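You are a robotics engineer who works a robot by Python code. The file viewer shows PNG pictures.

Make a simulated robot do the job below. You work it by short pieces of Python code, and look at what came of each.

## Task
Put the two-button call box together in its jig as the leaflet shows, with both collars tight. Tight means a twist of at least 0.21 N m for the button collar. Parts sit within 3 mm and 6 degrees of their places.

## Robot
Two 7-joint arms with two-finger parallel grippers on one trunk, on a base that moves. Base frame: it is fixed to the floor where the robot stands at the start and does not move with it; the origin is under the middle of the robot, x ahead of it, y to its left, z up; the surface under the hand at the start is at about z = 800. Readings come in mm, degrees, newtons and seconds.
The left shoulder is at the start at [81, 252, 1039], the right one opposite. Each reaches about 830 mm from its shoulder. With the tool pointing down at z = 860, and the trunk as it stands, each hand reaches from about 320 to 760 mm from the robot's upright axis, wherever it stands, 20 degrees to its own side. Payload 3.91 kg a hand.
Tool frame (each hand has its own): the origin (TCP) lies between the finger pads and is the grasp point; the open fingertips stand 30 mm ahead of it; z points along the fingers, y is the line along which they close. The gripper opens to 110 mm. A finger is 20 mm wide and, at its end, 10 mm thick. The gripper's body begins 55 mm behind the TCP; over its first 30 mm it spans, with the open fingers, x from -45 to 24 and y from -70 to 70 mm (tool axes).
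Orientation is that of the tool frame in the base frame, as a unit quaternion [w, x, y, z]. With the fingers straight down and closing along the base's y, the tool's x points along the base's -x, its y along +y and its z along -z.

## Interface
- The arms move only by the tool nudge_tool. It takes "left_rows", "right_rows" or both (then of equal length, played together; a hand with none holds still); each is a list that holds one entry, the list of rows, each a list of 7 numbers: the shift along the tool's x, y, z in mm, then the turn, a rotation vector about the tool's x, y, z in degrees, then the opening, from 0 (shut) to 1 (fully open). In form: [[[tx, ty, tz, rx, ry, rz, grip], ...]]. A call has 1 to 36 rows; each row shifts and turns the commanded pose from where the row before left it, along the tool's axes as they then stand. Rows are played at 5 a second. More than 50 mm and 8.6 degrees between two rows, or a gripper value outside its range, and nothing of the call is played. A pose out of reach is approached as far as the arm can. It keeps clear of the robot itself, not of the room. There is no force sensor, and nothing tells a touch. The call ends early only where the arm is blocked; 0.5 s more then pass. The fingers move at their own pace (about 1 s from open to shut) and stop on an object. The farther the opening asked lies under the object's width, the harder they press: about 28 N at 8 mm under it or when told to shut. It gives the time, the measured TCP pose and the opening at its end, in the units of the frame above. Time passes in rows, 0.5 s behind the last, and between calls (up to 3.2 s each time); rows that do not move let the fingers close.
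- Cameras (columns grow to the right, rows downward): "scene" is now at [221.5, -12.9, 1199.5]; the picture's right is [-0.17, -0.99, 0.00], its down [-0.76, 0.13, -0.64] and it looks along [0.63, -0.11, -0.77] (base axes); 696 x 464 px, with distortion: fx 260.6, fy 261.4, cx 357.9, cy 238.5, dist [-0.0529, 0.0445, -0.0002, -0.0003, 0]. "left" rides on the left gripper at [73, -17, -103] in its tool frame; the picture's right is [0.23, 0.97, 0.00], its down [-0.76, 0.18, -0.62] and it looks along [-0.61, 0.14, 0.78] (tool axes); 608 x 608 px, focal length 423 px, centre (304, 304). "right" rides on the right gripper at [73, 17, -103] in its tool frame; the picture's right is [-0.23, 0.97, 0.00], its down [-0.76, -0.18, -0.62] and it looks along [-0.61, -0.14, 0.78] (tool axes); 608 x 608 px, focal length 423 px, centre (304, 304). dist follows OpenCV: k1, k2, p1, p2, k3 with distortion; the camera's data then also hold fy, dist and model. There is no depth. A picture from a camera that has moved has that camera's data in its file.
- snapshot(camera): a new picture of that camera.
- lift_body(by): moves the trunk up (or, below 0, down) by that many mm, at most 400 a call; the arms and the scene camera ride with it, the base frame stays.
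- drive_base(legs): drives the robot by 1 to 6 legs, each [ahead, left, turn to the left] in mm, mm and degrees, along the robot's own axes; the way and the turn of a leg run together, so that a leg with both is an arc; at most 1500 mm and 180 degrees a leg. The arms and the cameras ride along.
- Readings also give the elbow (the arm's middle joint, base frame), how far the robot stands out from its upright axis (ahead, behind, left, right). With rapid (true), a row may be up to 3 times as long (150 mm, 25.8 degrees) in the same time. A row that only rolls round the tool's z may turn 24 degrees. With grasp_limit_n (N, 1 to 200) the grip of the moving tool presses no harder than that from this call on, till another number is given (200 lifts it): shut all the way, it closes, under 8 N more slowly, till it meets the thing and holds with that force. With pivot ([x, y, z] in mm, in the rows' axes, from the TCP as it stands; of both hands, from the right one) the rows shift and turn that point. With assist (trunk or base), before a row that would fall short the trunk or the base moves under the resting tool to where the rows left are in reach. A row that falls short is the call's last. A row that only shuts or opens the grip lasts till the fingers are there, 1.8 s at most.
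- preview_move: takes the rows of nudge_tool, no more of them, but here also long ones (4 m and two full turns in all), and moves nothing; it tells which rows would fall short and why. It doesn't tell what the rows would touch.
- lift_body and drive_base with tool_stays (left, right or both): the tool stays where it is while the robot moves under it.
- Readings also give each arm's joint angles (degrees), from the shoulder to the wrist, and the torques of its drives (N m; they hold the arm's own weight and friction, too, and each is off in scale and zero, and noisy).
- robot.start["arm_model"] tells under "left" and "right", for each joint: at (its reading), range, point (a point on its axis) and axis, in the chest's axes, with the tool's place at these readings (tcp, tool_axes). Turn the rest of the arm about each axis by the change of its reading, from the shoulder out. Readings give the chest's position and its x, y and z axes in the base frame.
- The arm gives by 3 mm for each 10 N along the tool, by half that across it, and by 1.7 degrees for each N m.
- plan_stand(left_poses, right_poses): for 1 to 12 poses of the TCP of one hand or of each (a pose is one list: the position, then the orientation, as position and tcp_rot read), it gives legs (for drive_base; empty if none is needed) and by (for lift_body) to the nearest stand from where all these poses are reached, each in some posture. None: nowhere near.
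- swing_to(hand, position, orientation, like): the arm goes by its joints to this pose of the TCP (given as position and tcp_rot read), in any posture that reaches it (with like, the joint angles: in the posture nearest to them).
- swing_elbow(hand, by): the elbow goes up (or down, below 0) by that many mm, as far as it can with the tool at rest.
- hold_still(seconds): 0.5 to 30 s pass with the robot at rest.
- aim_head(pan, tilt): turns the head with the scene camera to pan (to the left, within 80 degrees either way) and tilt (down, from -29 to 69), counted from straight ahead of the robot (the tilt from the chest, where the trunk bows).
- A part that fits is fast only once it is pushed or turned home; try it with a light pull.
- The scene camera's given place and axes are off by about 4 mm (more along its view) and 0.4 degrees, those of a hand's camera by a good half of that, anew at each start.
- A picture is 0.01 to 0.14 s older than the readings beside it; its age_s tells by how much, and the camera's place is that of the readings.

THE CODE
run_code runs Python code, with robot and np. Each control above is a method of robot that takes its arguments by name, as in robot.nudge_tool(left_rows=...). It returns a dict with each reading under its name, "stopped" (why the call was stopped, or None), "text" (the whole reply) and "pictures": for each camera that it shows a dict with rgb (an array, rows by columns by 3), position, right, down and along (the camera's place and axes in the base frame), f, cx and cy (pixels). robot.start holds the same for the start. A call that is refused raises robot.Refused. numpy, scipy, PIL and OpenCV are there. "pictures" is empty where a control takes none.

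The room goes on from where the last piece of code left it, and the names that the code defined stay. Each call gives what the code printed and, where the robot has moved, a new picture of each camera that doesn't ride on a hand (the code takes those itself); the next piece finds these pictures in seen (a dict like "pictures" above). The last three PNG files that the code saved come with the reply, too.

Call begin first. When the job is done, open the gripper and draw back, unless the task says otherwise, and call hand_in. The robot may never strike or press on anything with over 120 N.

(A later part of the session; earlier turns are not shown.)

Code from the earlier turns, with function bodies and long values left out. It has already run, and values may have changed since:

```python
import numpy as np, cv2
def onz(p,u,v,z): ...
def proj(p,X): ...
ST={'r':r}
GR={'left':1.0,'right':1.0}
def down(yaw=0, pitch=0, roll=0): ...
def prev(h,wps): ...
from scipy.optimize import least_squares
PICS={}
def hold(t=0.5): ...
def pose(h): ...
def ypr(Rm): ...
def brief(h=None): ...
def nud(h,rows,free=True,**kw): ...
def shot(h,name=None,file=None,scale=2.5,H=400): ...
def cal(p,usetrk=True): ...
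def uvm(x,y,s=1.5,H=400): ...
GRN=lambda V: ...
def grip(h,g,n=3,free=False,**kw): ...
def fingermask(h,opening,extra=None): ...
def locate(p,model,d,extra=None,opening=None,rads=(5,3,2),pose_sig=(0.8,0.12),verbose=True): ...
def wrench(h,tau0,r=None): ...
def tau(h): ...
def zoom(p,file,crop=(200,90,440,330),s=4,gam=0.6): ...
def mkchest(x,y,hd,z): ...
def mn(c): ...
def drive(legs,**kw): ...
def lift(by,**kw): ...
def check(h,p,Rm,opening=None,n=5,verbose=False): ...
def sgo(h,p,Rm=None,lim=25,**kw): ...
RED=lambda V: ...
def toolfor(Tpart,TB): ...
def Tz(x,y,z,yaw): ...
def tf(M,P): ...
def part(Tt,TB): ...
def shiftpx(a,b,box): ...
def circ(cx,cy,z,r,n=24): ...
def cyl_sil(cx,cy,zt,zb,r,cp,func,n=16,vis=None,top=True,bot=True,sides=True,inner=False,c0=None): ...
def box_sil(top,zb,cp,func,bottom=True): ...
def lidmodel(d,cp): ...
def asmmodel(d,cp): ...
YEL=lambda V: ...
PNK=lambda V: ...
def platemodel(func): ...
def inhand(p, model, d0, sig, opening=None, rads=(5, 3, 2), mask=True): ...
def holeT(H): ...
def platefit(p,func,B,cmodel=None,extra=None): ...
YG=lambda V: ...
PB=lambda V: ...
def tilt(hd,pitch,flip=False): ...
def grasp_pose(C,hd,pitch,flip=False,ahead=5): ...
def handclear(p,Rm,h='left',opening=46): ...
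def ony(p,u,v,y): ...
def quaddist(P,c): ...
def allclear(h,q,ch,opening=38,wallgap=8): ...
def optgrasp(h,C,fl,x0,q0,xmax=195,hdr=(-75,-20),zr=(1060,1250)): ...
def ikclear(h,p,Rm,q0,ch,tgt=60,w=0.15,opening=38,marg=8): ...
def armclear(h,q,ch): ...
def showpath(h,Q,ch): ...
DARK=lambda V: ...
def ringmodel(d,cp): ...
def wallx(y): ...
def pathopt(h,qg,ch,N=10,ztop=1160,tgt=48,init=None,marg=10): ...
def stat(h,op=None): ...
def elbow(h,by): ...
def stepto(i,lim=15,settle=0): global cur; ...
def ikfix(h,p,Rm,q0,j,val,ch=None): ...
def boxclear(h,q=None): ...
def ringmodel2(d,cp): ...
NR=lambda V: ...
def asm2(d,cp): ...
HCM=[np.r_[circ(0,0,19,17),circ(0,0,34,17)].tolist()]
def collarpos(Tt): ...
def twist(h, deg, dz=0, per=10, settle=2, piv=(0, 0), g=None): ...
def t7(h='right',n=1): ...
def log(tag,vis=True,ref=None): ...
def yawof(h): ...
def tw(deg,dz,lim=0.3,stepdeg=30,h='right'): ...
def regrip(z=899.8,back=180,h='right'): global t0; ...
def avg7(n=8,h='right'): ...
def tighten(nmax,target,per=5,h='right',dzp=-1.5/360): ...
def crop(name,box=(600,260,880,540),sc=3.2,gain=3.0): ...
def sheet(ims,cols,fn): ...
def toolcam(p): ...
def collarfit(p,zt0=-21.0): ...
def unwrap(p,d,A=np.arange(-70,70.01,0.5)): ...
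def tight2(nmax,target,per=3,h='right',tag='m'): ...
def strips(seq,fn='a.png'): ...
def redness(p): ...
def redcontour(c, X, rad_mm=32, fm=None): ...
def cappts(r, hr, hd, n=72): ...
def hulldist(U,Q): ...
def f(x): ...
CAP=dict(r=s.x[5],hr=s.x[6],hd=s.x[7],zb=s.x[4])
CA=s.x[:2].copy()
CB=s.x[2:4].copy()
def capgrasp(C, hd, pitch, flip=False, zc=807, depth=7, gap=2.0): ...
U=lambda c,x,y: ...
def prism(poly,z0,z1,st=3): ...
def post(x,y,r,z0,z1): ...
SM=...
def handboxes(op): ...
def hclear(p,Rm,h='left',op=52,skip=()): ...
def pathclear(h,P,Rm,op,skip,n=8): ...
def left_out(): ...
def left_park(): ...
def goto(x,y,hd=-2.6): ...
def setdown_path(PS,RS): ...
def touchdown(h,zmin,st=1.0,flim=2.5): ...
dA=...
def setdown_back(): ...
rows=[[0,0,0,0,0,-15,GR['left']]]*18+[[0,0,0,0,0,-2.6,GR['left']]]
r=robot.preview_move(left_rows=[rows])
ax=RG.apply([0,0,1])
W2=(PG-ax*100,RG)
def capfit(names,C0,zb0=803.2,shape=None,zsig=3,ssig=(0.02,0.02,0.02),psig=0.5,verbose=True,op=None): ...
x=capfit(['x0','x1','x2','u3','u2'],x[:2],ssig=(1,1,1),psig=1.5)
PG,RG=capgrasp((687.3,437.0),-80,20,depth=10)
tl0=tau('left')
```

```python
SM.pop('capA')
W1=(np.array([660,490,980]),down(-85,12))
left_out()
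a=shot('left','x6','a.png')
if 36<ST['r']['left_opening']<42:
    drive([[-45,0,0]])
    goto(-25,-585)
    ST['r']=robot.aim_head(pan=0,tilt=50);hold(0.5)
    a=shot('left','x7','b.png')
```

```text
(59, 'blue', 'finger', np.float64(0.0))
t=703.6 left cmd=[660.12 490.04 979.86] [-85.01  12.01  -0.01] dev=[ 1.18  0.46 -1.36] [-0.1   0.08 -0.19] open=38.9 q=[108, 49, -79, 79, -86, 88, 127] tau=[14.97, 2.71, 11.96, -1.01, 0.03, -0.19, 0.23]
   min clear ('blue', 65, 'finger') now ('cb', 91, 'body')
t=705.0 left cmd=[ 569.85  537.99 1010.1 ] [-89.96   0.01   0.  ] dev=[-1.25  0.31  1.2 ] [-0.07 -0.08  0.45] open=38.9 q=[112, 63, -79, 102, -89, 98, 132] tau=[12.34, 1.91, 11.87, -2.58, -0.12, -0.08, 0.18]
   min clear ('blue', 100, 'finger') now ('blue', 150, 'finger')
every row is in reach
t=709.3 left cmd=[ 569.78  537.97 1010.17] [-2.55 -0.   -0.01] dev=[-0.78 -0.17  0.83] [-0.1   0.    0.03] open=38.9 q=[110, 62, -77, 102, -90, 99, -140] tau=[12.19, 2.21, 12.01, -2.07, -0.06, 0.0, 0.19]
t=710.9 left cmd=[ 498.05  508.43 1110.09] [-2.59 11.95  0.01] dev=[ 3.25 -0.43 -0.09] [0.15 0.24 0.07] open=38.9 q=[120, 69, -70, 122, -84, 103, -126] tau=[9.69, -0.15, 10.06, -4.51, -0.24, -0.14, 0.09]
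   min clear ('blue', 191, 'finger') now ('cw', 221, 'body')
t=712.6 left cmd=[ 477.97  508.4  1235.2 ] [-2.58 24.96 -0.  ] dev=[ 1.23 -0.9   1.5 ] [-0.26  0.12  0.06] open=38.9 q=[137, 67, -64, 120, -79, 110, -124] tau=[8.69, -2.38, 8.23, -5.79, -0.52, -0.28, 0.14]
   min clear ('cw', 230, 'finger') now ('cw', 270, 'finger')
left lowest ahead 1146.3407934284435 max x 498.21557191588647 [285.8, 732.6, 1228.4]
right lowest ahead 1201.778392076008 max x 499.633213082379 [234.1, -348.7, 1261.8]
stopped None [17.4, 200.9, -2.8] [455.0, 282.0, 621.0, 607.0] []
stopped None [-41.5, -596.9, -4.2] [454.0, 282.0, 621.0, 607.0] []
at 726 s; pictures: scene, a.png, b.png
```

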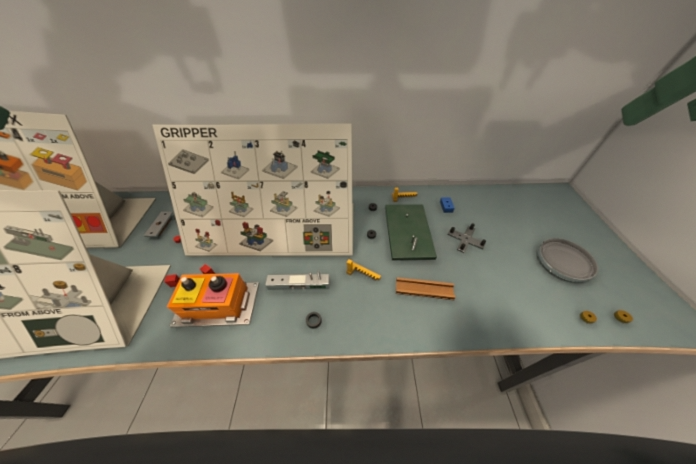

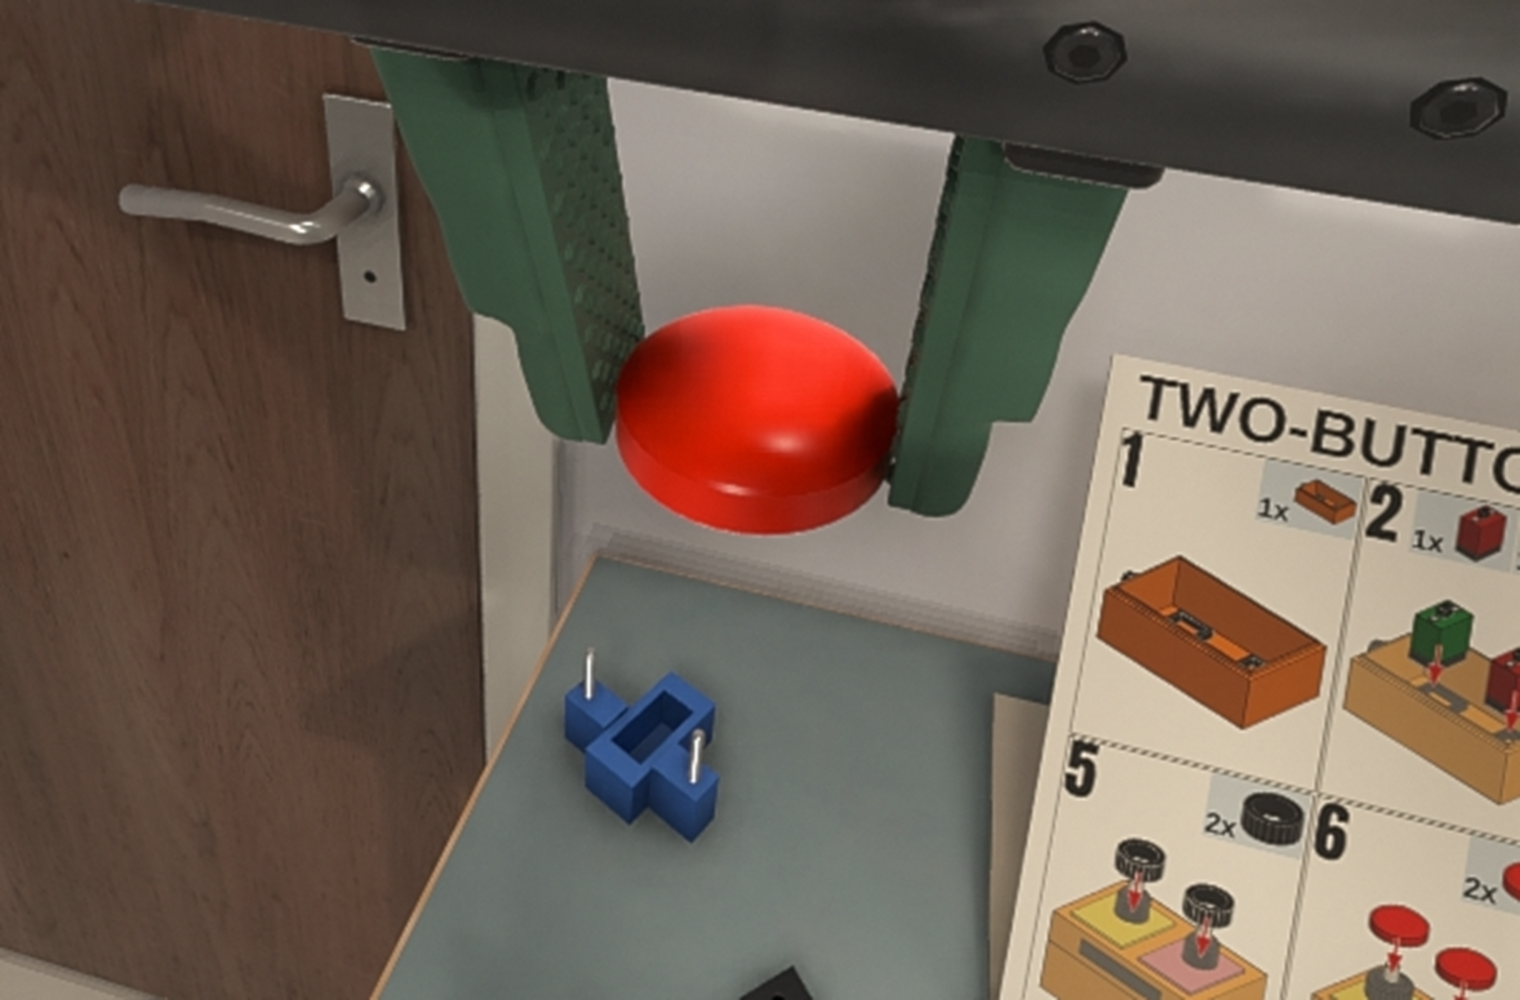

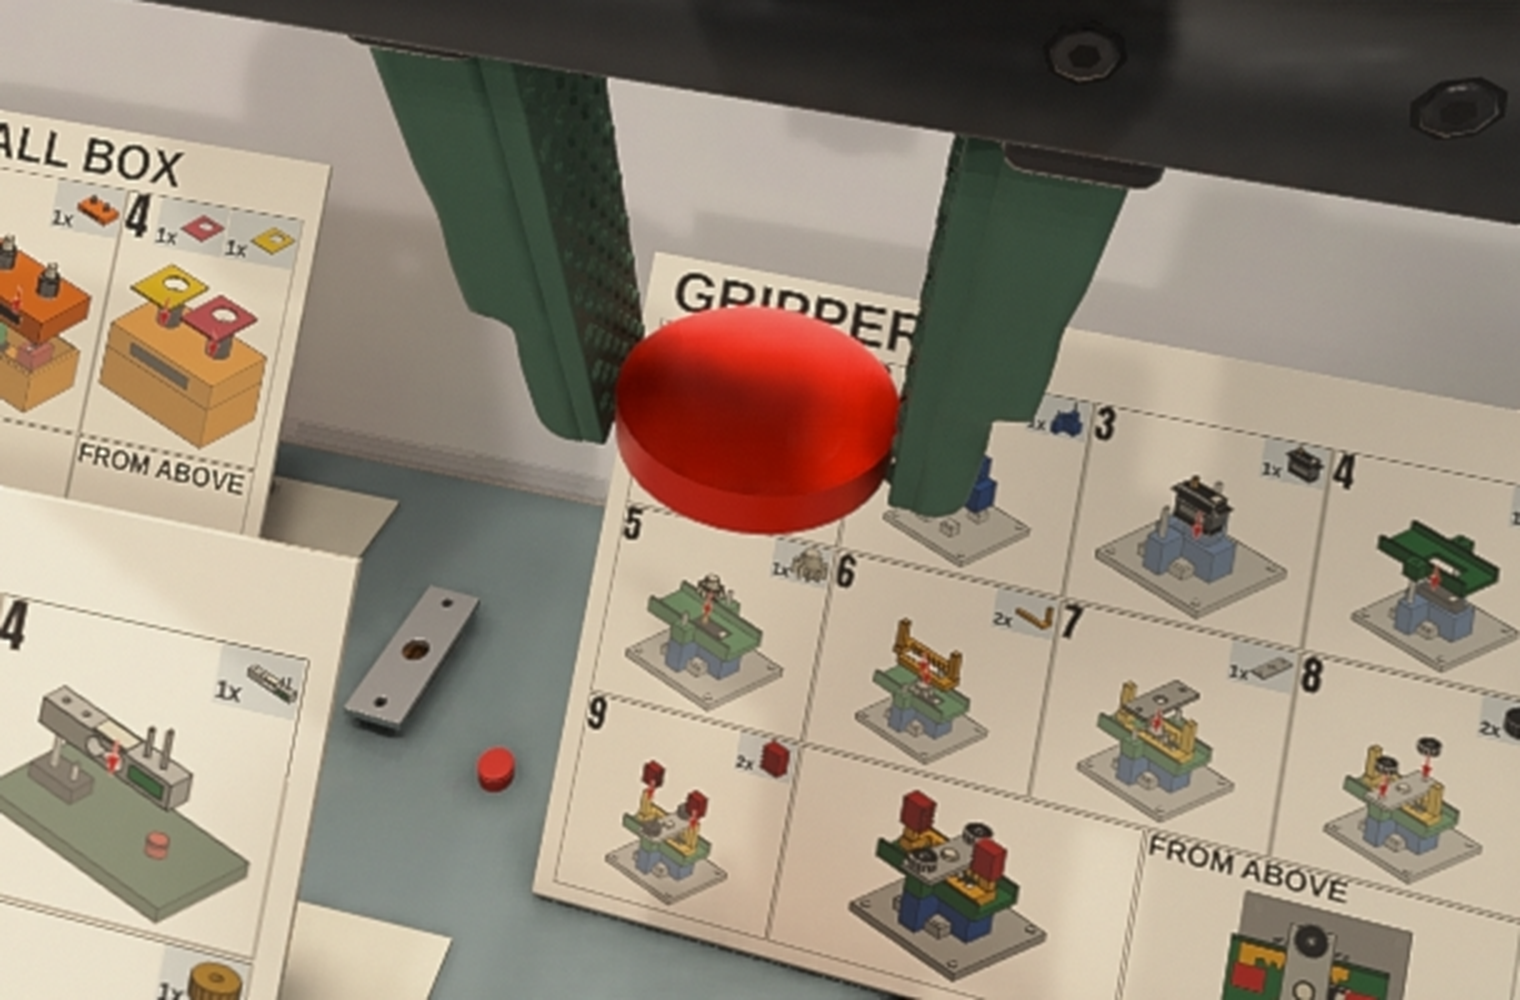

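```python
PS,RS=capgrasp((364,-625),-60,20,depth=10)
setdown_path(PS,RS)
print(touchdown('left',PS[2]-1.6))
a=shot('left','x8','a.png')
```

```text
t=727.3 left cmd=[ 400.2  -430.3  1150.18] [-24.88  20.03  -0.01] dev=[-0.1  -0.3   0.12] [ 0.04 -0.03  0.14] open=38.9 q=[126, 51, -70, 125, -83, 98, -126] tau=[11.06, 0.47, 10.16, -5.26, -0.38, -0.29, 0.11]
   min clear ('cw', 193, 'finger') now ('cw', 199, 'upper')
t=729.8 left cmd=[ 371.17 -608.68  999.92] [-59.97  20.03   0.08] dev=[ 0.13  0.78 -0.02] [-0.2  -0.15  0.11] open=38.9 q=[110, 27, -82, 122, -103, 82, -141] tau=[13.73, 1.63, 11.63, -2.07, -0.33, -0.24, 0.19]
   min clear ('cw', 109, 'upper') now ('cw', 108, 'upper')
(187, 'upper')
t=731.3 left cmd=[ 361.25 -618.6   873.26] [-60.06  20.     0.12] dev=[ 0.85  0.6  -0.36] [ 0.   -0.04 -0.17] open=38.9 q=[99, 25, -93, 119, -121, 73, -139] tau=[12.59, 0.28, 10.75, 0.2, -0.46, -0.33, 0.15]
   min clear ('cw', 91, 'upper') now ('cw', 89, 'upper')
(119, 'fore')
t=732.6 left cmd=[ 359.95 -619.33  838.92] [-60.04  20.01  -0.05] dev=[-1.45 -0.57  0.88] [ 0.1  -0.17 -0.13] open=38.9 q=[96, 25, -96, 117, -125, 70, -139] tau=[12.78, 0.36, 10.76, 1.06, -0.41, -0.28, 0.18]
   min clear ('cw', 87, 'upper') now ('cw', 87, 'upper')
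(99, 'fore')
z 837.9 mz 837.3 F [ 0.65 -0.82 -0.86]
z 836.9 mz 837.3 F [-0.21  0.03  0.24]
z 835.9 mz 837.1 F [-0.03 -0.26 -0.2 ]
z 834.9 mz 836.0 F [-0.03 -0.04  0.36]
z 833.9 mz 834.5 F [ 0.13 -0.79 -0.86]
z 832.9 mz 834.0 F [-1.2   0.2  -0.53]
False
at 737 s; pictures: scene, a.png
```

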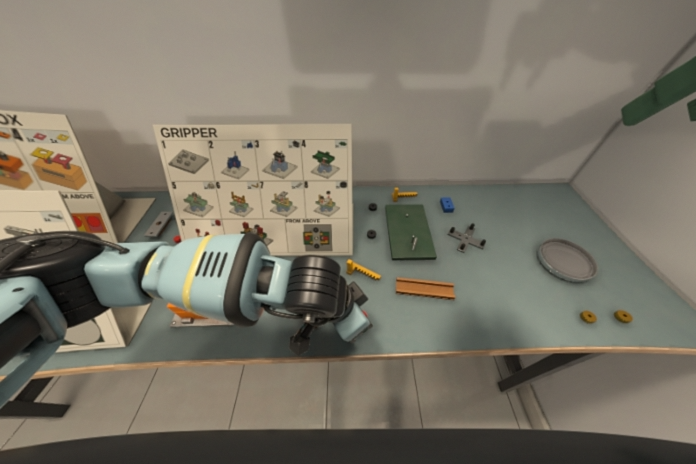

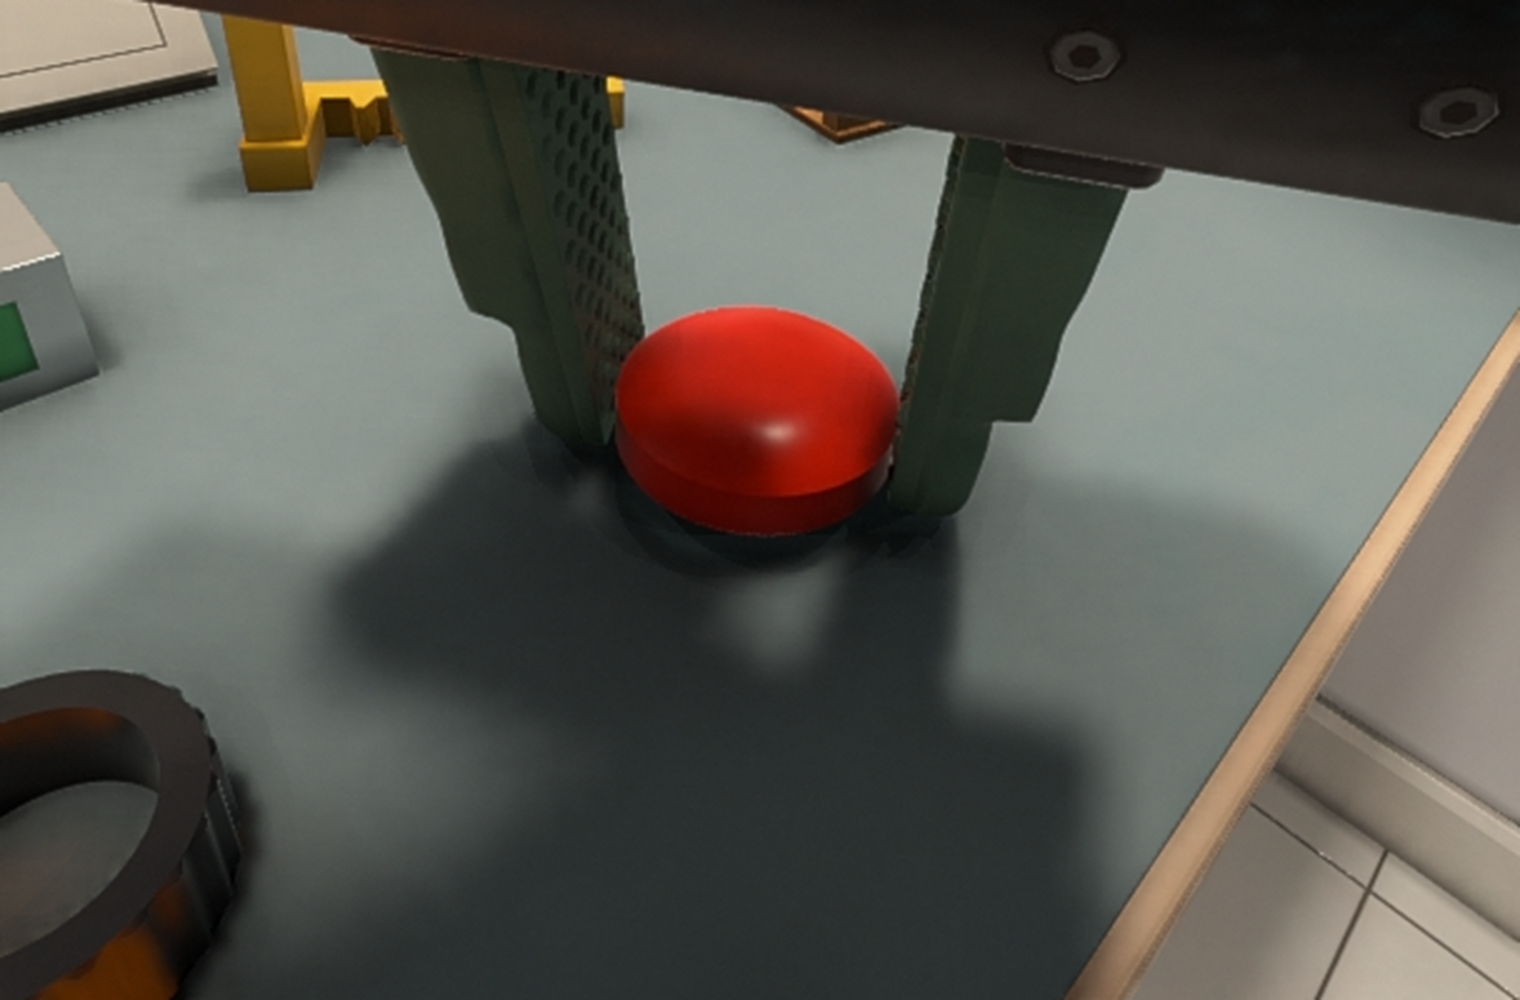

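```python
print(touchdown('left',830.8,flim=2.0))
p,Rm=pose('left')
grip('left',56/110,n=4)
sgo('left',p+[0,0,45],Rm,step=12)
a=shot('left','x9','a.png')
x=capfit(['x9'],(364,-625),zb0=804.5,zsig=0.5);CAPA=x[:2].copy()
setdown_back()
```

```text
z 831.9 mz 833.9 F [-0.73 -0.02 -1.74]
z 830.9 mz 833.9 F [-0.86  0.08 -4.2 ]
True
t=741.1 left cmd=[ 359.95 -619.33  830.92] [-60.04  20.01  -0.05] dev=[ 0.45 -0.87  0.78] [-0.    0.14 -0.09] open=55.7 q=[95, 25, -96, 116, -126, 69, -140] tau=[12.52, 0.44, 10.77, 1.03, -0.31, -0.38, 0.13]
t=742.3 left cmd=[ 359.77 -619.46  876.22] [-60.05  20.02  -0.09] dev=[-0.37 -0.34  1.18] [-0.05  0.17 -0.18] open=55.7 q=[99, 25, -93, 119, -120, 73, -139] tau=[13.3, 0.6, 11.22, 0.12, -0.27, -0.24, 0.09]
   min clear ('cw', 87, 'upper') now ('cw', 90, 'upper')
[137] cap [ 363.31 -625.31  804.75   19.5     7.6     6.9 ] ± [0.52 0.53 0.44 0.02 0.02 0.02] med 0.16
t=743.8 left cmd=[ 369.89 -609.38  999.95] [-60.05  20.02  -0.1 ] dev=[ 0.81  0.48 -0.35] [-0.05  0.15 -0.17] open=55.7 q=[111, 27, -82, 122, -102, 81, -141] tau=[13.44, 0.76, 11.5, -2.58, -0.32, -0.24, 0.14]
   min clear ('cw', 92, 'upper') now ('cw', 107, 'upper')
t=746.0 left cmd=[ 400.36 -430.5  1150.18] [-25.02  19.95   0.02] dev=[ 1.64 -2.7   0.82] [-0.2   0.07  0.12] open=55.7 q=[125, 51, -68, 124, -84, 98, -126] tau=[11.91, 0.74, 9.68, -5.28, -0.45, -0.13, 0.25]
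   min clear ('cw', 114, 'upper') now ('cw', 195, 'upper')
t=747.7 left cmd=[ 378.39 -286.87 1235.08] [-2.61 25.01 -0.  ] dev=[-0.19  0.97  0.72] [ 0.04 -0.06 -0.19] open=55.7 q=[136, 69, -64, 122, -79, 111, -124] tau=[8.13, -3.36, 7.83, -5.99, -0.58, -0.19, 0.24]
   min clear ('cw', 186, 'finger') now ('cw', 189, 'finger')
left lowest ahead 1206.8326274930912 max x 399.2001116433401 [191.5, -58.9, 1223.7]
right lowest ahead 1201.345101720622 max x 391.2908569675219 [113.2, -1147.7, 1259.2]
at 748 s; pictures: scene, a.png
```

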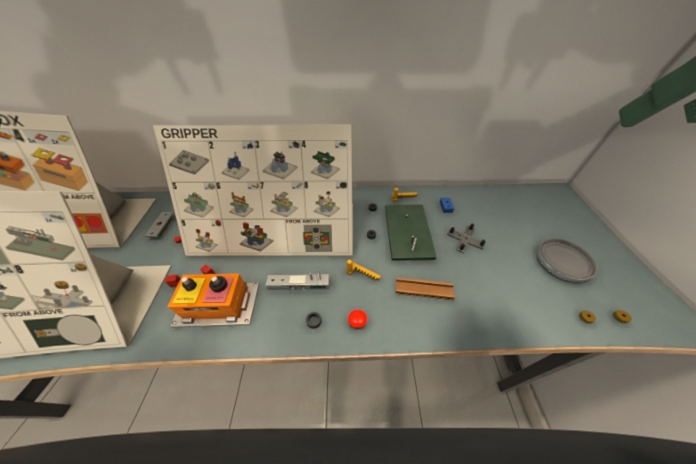

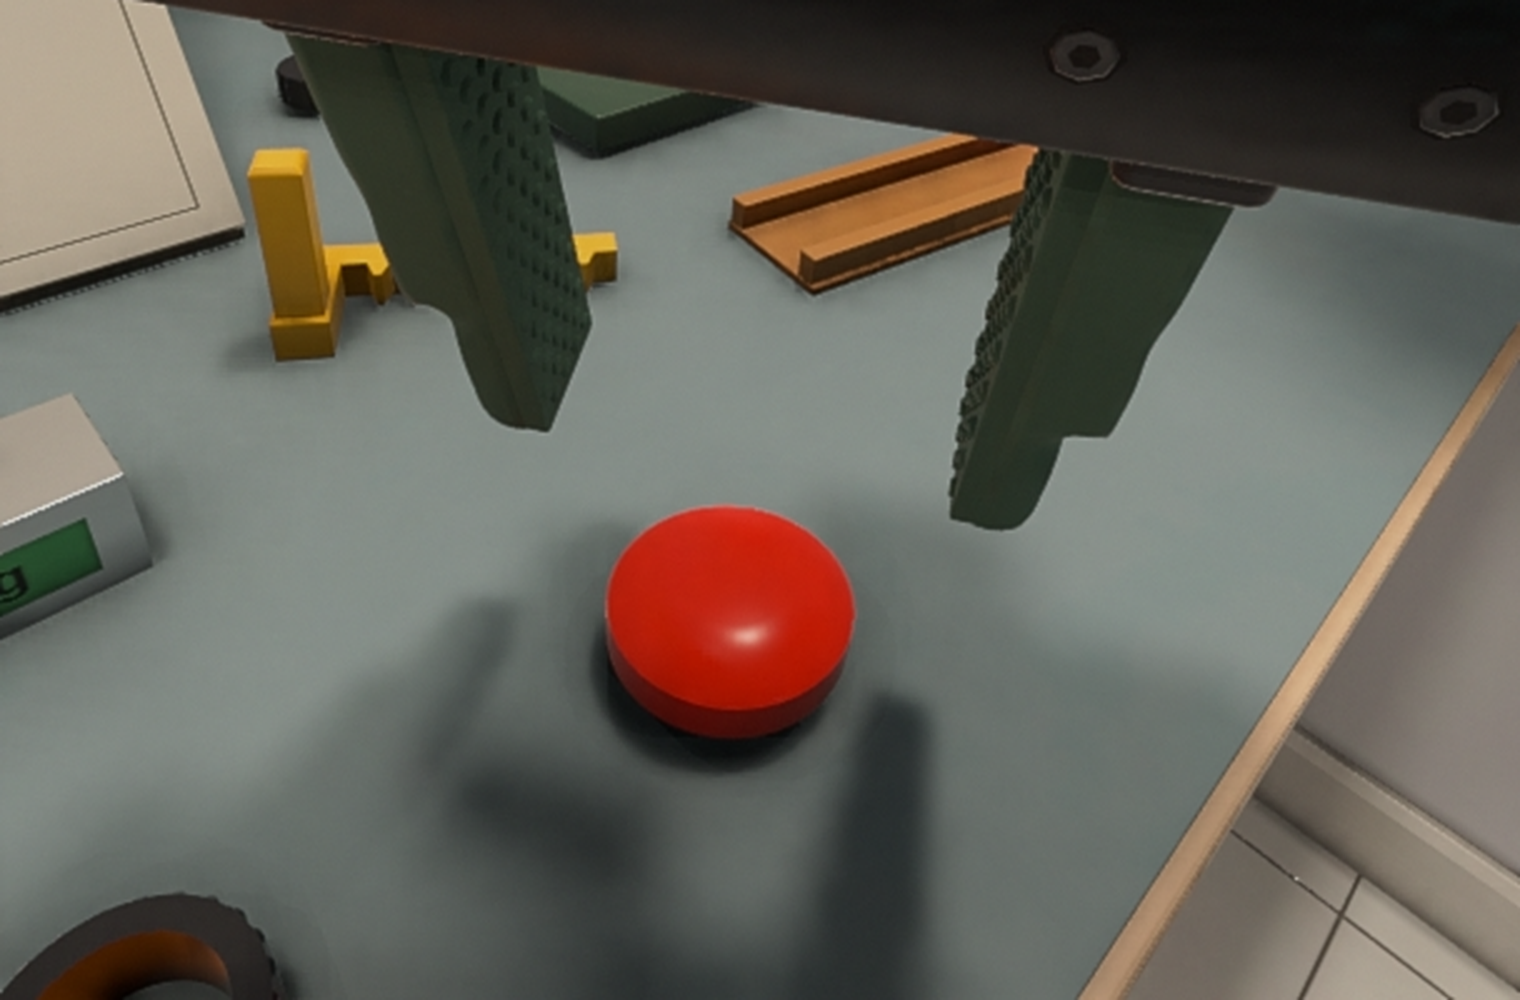

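```python
drive([[0,0,1.6]])
goto(5,180)
ST['r']=robot.aim_head(pan=35,tilt=45);hold(0.5)
sgo('left',[450,490,1080],down(-5,12))
PG,RG=capgrasp(CB,-10,15,depth=10);ax=RG.apply([0,0,1])
W2=(PG-ax*100,RG);prev('left',[W2,(PG,RG)])
sgo('left',*W2)
a=shot('left','y0_')
x=capfit(['y0_'],CB,zb0=804.5,zsig=0.5)
PG,RG=capgrasp(x[:2],-10,15,depth=10)
print(pathclear('left',PG,RG,56,('capB',)))
sgo('left',PG-ax*25,RG,step=15,settle=2)
a=shot('left','y1_','a.png')
x=capfit(['y0_','y1_'],x[:2],zb0=804.5,zsig=1)
```

```text
stopped None [-40.4, -592.9, -2.6] [454.0, 282.0, 627.0, 607.0] []
stopped None [12.7, 179.1, -3.4] [454.0, 282.0, 627.0, 607.0] []
t=761.2 left cmd=[ 449.86  489.48 1079.5 ] [-4.98 12.    0.02] dev=[-0.16 -0.58 -0.5 ] [ 0.15 -0.06  0.04] open=55.7 q=[119, 72, -74, 125, -87, 98, -129] tau=[9.12, 0.61, 10.51, -4.1, -0.3, -0.17, 0.12]
   min clear ('cw', 197, 'body') now ('cw', 197, 'body')
every row is in reach
t=762.8 left cmd=[419.11 486.6  930.52] [-9.99 15.02  0.16] dev=[0.49 1.1  0.78] [-0.01  0.04  0.13] open=55.7 q=[99, 80, -83, 136, -110, 77, -129] tau=[8.27, 5.07, 10.24, -1.03, -0.19, -0.2, 0.1]
   min clear ('cw', 171, 'body') now ('cw', 174, 'body')
[106] cap [449.1  479.89 804.43  19.5    7.6    6.9 ] ± [0.59 0.51 0.43 0.02 0.02 0.02] med 0.18
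(48, 'tray', 'finger', np.float64(1.0))
t=764.5 left cmd=[437.37 481.99 857.88] [-9.96 14.97  0.  ] dev=[-0.47  0.11  0.52] [ 0.01 -0.02  0.13] open=55.7 q=[94, 74, -91, 128, -120, 68, -127] tau=[8.85, 5.82, 10.15, 0.51, -0.38, -0.13, 0.2]
   min clear ('table', 111, 'body') now ('table', 113, 'body')
[106, 137] cap [448.93 480.09 804.33  19.5    7.6    6.9 ] ± [0.44 0.4  0.44 0.02 0.02 0.02] med 0.16
at 765 s; pictures: scene, a.png
```

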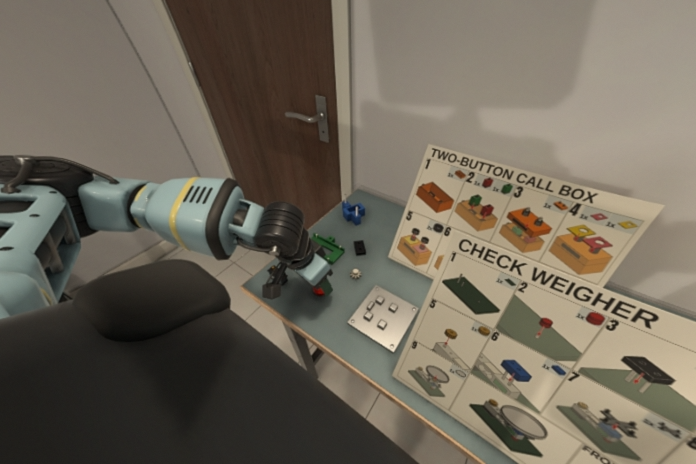

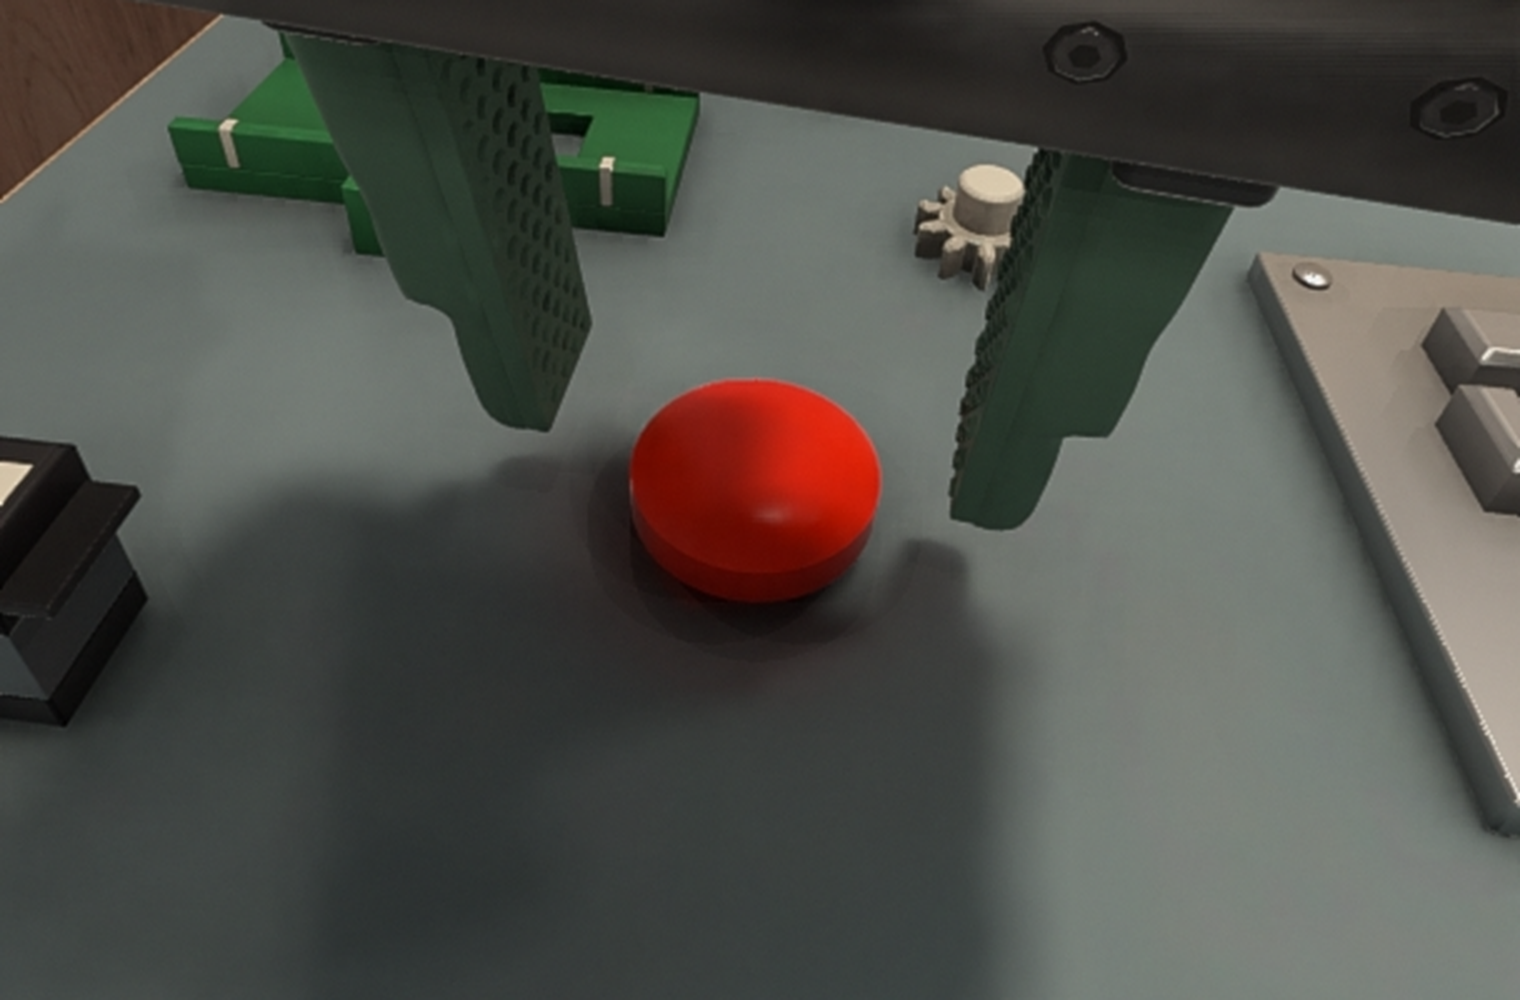

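```python
PG,RG=capgrasp(x[:2],-10,15,depth=10)
tl0=tau('left')
sgo('left',PG,RG,step=8,settle=2); print(wrench('left',tl0))
grip('left',0,n=5,grasp_limit_n=15)
a=shot('left','y2_')
if 36<ST['r']['left_opening']<42:
    sgo('left',PG+[0,0,25],RG,step=8,settle=1)
    sgo('left',PG+[0,0,120],RG,step=20,settle=1)
    left_park()
    a=shot('left','y3_','a.png')
```

```text
t=765.8 left cmd=[443.84 480.7  833.93] [-10.05  15.    -0.03] dev=[ 0.16 -0.7   1.47] [ 0.01  0.12 -0.24] open=55.7 q=[92, 72, -92, 125, -122, 66, -127] tau=[9.02, 6.32, 10.08, 0.37, -0.37, -0.21, 0.16]
   min clear ('table', 87, 'body') now ('table', 88, 'body')
[ 0.24 -0.13 -0.21]
t=767.8 left cmd=[443.84 480.7  833.93] [-10.05  15.    -0.03] dev=[ 0.16 -0.5   1.37] [ 0.12  0.11 -0.22] open=39.2 q=[92, 72, -92, 125, -122, 66, -127] tau=[9.24, 6.03, 10.05, 0.51, -0.28, -0.13, 0.15]
t=769.4 left cmd=[443.85 481.16 858.82] [-10.05  15.     0.01] dev=[0.05 0.74 1.28] [-0.04  0.   -0.26] open=39.2 q=[94, 74, -90, 127, -119, 68, -128] tau=[8.7, 5.93, 10.22, 0.23, -0.31, -0.14, 0.19]
   min clear ('table', 92, 'body') now ('table', 114, 'body')
t=771.0 left cmd=[443.54 481.15 953.63] [-10.04  14.98   0.01] dev=[-1.74  0.95  0.37] [ 0.08  0.1  -0.24] open=39.2 q=[103, 76, -82, 132, -105, 80, -131] tau=[8.5, 3.42, 10.31, -2.24, -0.43, -0.26, 0.15]
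   min clear ('table', 131, 'body') now ('cw', 164, 'body')
t=773.1 left cmd=[ 452.32  488.78 1110.05] [-2.6  12.05 -0.01] dev=[-1.82 -0.98  0.25] [-0.3  -0.12  0.03] open=39.2 q=[121, 70, -71, 122, -84, 102, -126] tau=[9.69, 0.64, 10.01, -4.21, -0.34, -0.2, 0.18]
   min clear ('cw', 170, 'body') now ('cw', 209, 'body')
t=774.7 left cmd=[ 432.92  488.62 1234.95] [-2.62 24.98  0.03] dev=[ 0.98 -1.12 -0.45] [-0.02 -0.09 -0.09] open=39.2 q=[133, 67, -62, 121, -81, 111, -125] tau=[8.72, -1.71, 7.99, -6.38, -0.55, -0.33, 0.12]
   min clear ('cw', 218, 'finger') now ('cw', 259, 'finger')
left lowest ahead 1162.8599940110685 max x 455.398230931167 [243.1, 716.9, 1224.8]
right lowest ahead 1201.1824016590474 max x 447.77477987289143 [175.2, -370.3, 1264.2]
at 775 s; pictures: scene, a.png
```

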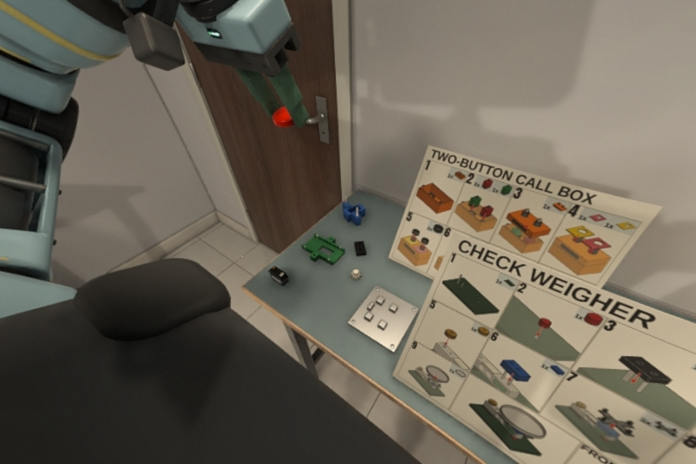

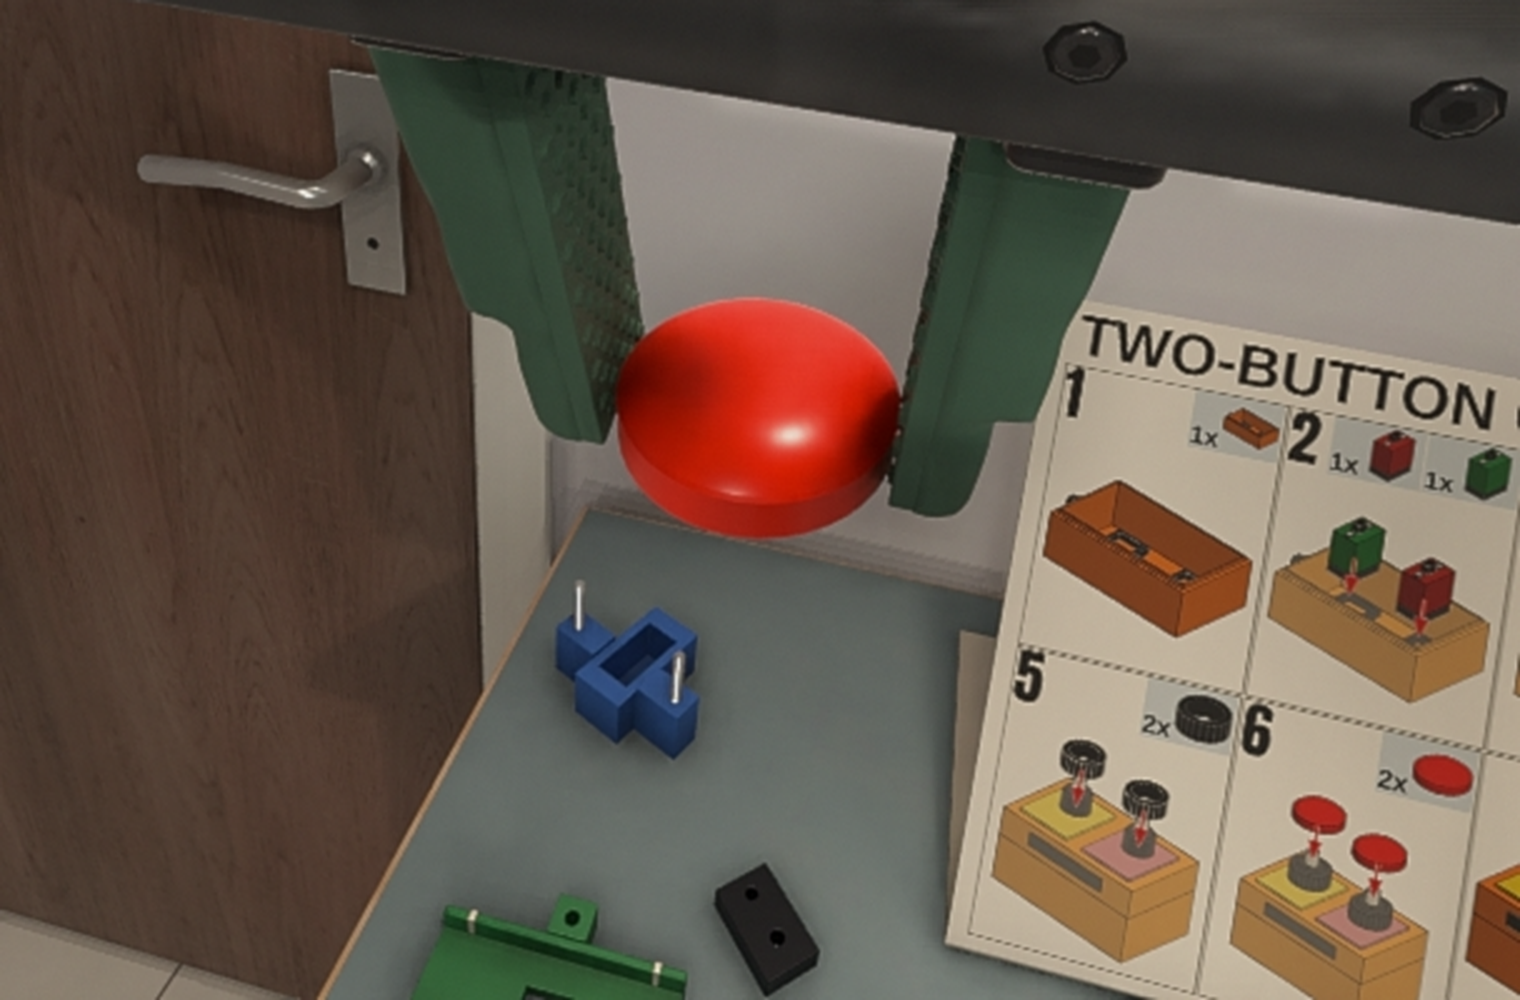

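```python
c=cal(PICS['x9']);print('rail corner',onz(c,*uvm(815,293,2.5),800),'rack',onz(c,*uvm(616,280,2.5),800))
goto(-22,-600)
ST['r']=robot.aim_head(pan=0,tilt=50);hold(0.5)
PS,RS=capgrasp((358,-712),-60,15,depth=10)
print(check('left',PS,RS))
setdown_path(PS,RS)
print(touchdown('left',PS[2]-3.2,flim=2.2))
a=shot('left','y4_','a.png')
```

```text
rail corner [ 419.12 -716.56  800.  ] rack [ 456.26 -683.09  800.  ]
stopped None [-14.1, -596.2, -1.8] [454.0, 280.0, 622.0, 608.0] []
(('table', 87, 'body'), np.float64(0.0036821865095215335), array([  95.32,    4.77,  -97.7 ,  103.03, -120.81,   74.6 , -136.05]))
t=786.4 left cmd=[ 400.31 -430.35 1148.6 ] [-25.01  20.01   0.09] dev=[ 0.19 -0.45 -1.2 ] [-0.13 -0.01 -0.02] open=39.2 q=[123, 49, -66, 128, -84, 99, -123] tau=[10.92, 0.79, 9.75, -5.44, -0.42, -0.21, 0.11]
   min clear ('cw', 179, 'finger') now ('cw', 186, 'upper')
t=789.2 left cmd=[ 364.37 -698.64 1001.16] [-60.04  15.12  -0.12] dev=[-0.87 -1.26  0.34] [ 0.13 -0.14  0.18] open=39.2 q=[112, 6, -84, 109, -101, 85, -135] tau=[13.57, 1.68, 12.29, -1.88, -0.32, -0.23, 0.22]
   min clear ('cw', 120, 'upper') now ('cw', 163, 'upper')
(192, 'upper')
t=791.2 left cmd=[ 355.22 -707.    873.8 ] [-60.01  14.98  -0.  ] dev=[-0.32  1.3   0.9 ] [-0.05 -0.11  0.11] open=39.2 q=[101, 5, -96, 106, -115, 76, -134] tau=[13.48, -0.64, 11.88, 0.07, -0.21, -0.12, 0.18]
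   min clear ('table', 127, 'body') now ('table', 127, 'body')
(124, 'upper')
t=792.6 left cmd=[ 355.88 -707.58  838.44] [-59.99  15.02   0.04] dev=[ 0.82 -0.22 -0.44] [-0.03 -0.05  0.08] open=39.2 q=[98, 4, -100, 103, -119, 73, -134] tau=[13.48, -0.3, 11.73, 0.73, -0.21, -0.26, 0.12]
   min clear ('table', 92, 'body') now ('table', 91, 'body')
(106, 'upper')
z 837.4 mz 838.2 F [-0.02 -0.09  0.13]
z 836.4 mz 836.6 F [-0.1  -0.15  0.06]
z 835.4 mz 835.3 F [ 0.42 -0.7  -0.59]
z 834.4 mz 834.4 F [-0.02 -0.32 -0.51]
z 833.4 mz 834.4 F [ 0.75 -1.78 -4.82]
True
at 797 s; pictures: scene, a.png
```

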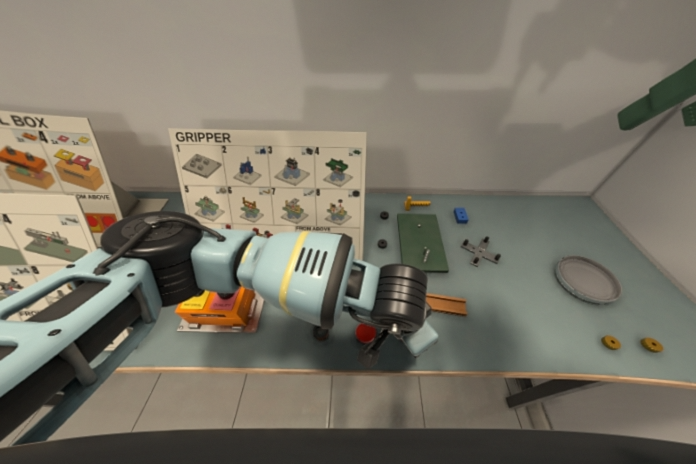

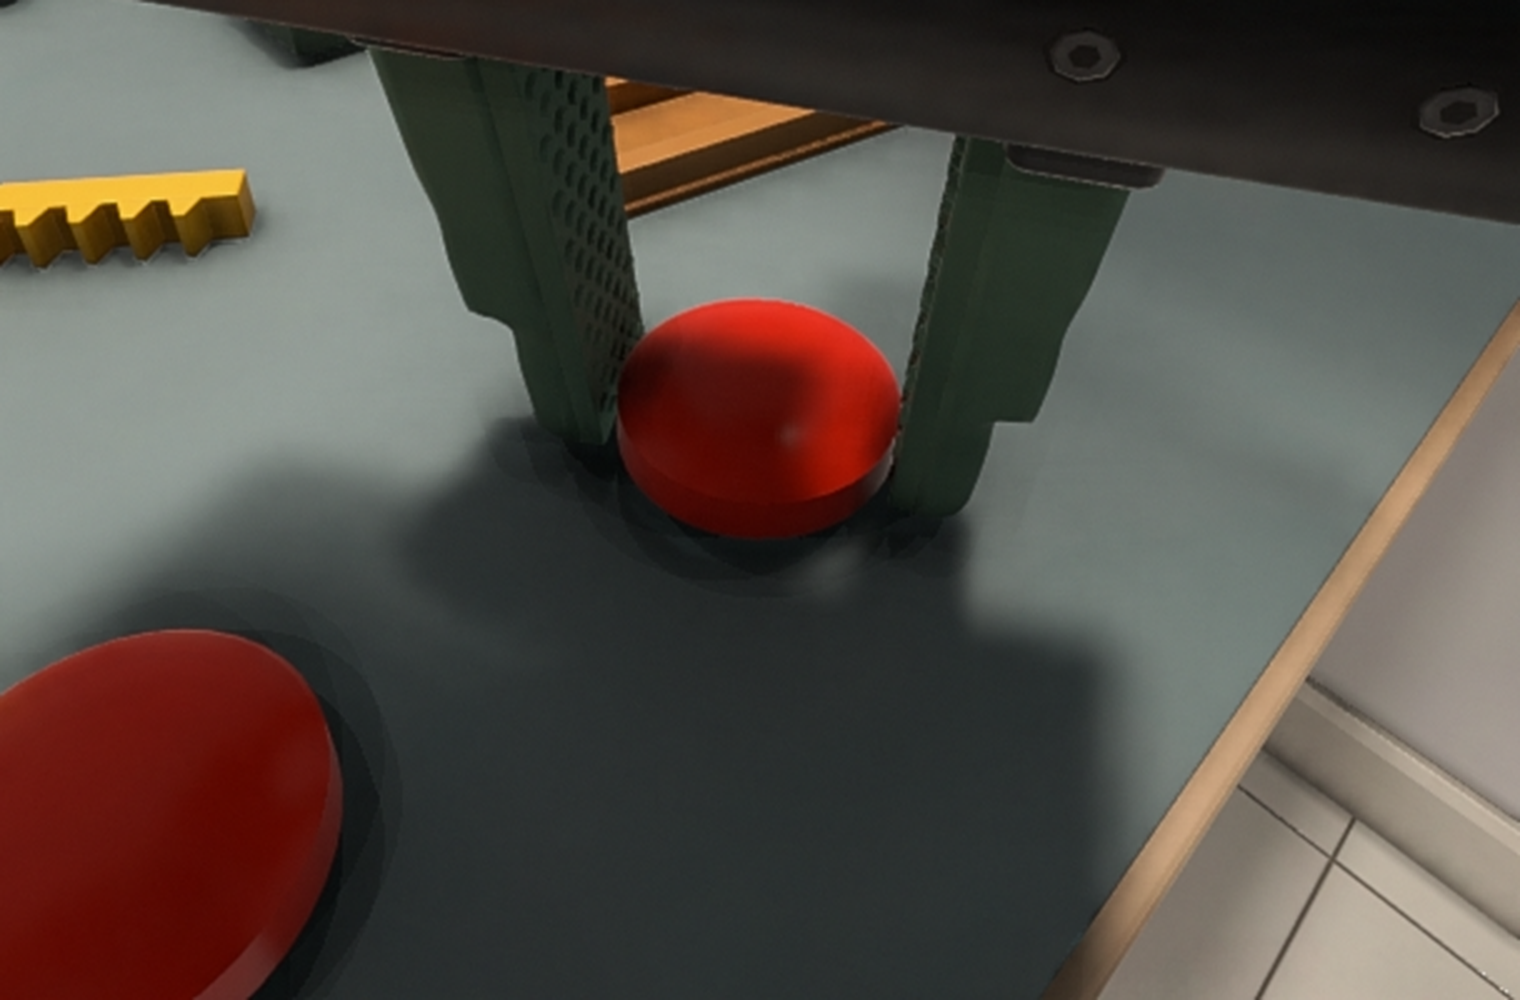

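```python
p,Rm=pose('left')
grip('left',56/110,n=4)
sgo('left',p+[0,0,45],Rm,step=12)
a=shot('left','y5_')
x=capfit(['y5_'],(358,-712),zb0=804.5,zsig=0.5);CAPB=x[:2].copy()
setdown_back()
goto(-19,-380)
stat('left');stat('right')
for n in ('n0','n1','n2','n3','n4','n5'): print(n,PICS[n]['hand'],PICS[n]['tp'],ypr(PICS[n]['tR']),np.round(PICS[n]['q']))
print(np.array(HCM).shape)
```

```text
t=797.8 left cmd=[ 355.88 -707.58  833.44] [-59.99  15.02   0.04] dev=[ 1.12 -0.32 -0.24] [-0.03 -0.05  0.08] open=56.1 q=[98, 4, -100, 103, -120, 72, -135] tau=[13.12, -0.7, 11.58, 0.54, -0.28, -0.18, 0.14]
t=799.1 left cmd=[ 355.92 -707.52  878.44] [-59.98  15.02   0.05] dev=[0.08 0.32 0.06] [-0.04 -0.05  0.07] open=56.1 q=[102, 4, -96, 106, -115, 76, -134] tau=[13.45, 0.06, 11.86, -0.56, -0.2, -0.26, 0.09]
   min clear ('table', 95, 'body') now ('table', 132, 'body')
[134] cap [ 359.71 -712.11  804.89   19.5     7.6     6.9 ] ± [0.53 0.53 0.53 0.02 0.02 0.02] med 0.16
t=800.8 left cmd=[ 365.94 -697.29 1000.29] [-59.97  15.04   0.04] dev=[0.06 1.39 1.51] [-0.02 -0.05  0.07] open=56.1 q=[113, 6, -85, 109, -100, 85, -136] tau=[13.78, 0.96, 11.96, -2.58, -0.31, -0.21, 0.08]
   min clear ('cw', 154, 'upper') now ('cw', 162, 'upper')
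t=803.6 left cmd=[ 400.39 -430.34 1150.23] [-25.07  19.98   0.03] dev=[ 1.41 -1.66  0.97] [-0.14 -0.04 -0.29] open=56.1 q=[124, 49, -67, 127, -83, 99, -124] tau=[11.86, -0.03, 9.05, -5.6, -0.54, -0.12, 0.19]
   min clear ('cw', 123, 'upper') now ('cw', 186, 'upper')
t=805.4 left cmd=[ 405.55 -286.35 1235.5 ] [-2.6  25.02  0.06] dev=[-1.05 -1.15  1.6 ] [-0.07 -0.04 -0.01] open=56.1 q=[135, 66, -65, 121, -80, 109, -125] tau=[9.53, -2.95, 8.57, -6.28, -0.57, -0.16, 0.16]
   min clear ('cw', 174, 'finger') now ('cw', 177, 'finger')
left lowest ahead 1206.9762481811504 max x 425.3055289416873 [205.8, -59.1, 1232.0]
right lowest ahead 1201.3041076945387 max x 431.0434027039531 [166.3, -1144.0, 1265.7]
stopped None [-12.5, -381.7, -2.4] [454.0, 280.0, 618.0, 609.0] []
   elbow [205.5, 159.9, 1233.0] {'cw': (162, 'finger'), 'cb': (359, 'finger'), 'gl': (345, 'finger'), 'blue': (655, 'upper'), 'wall': (419, 'finger'), 'table': (308, 'upper')}
   elbow [155.8, -926.9, 1267.2] {'cw': (510, 'finger'), 'cb': (720, 'finger'), 'gl': (297, 'finger'), 'blue': (1270, 'finger'), 'wall': (390, 'finger'), 'table': (308, 'upper')}
n0 right [ 365.93 -564.49  899.85] [ 0.08 -0.21  0.03] [ 112.   43. -102.  124.   81.  -80.   79.]
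n1 right [ 365.03 -572.74  890.09] [80.08 -0.06 -0.03] [ 115.   44. -108.  124.   81.  -75.   -2.]
n2 right [ 356.13 -566.53  890.2 ] [160.03  -0.    -0.05] [ 118.   42. -111.  126.   81.  -73.  -79.]
n3 right [ 362.84 -562.96  831.73] [176.93  -0.02   0.02] [ 112.   40. -114.  121.   75.  -69.  -95.]
n4 right [ 364.91 -560.09  950.1 ] [176.91  -0.03   0.03] [ 126.   43. -106.  126.   91.  -78.  -97.]
n5 right [ 429.73 -351.51  930.17] [176.84  -0.04   0.02] [ 119.    4. -102.   91.   94.  -78.  -94.]
(1, 48, 3)
at 809 s; pictures: scene
```

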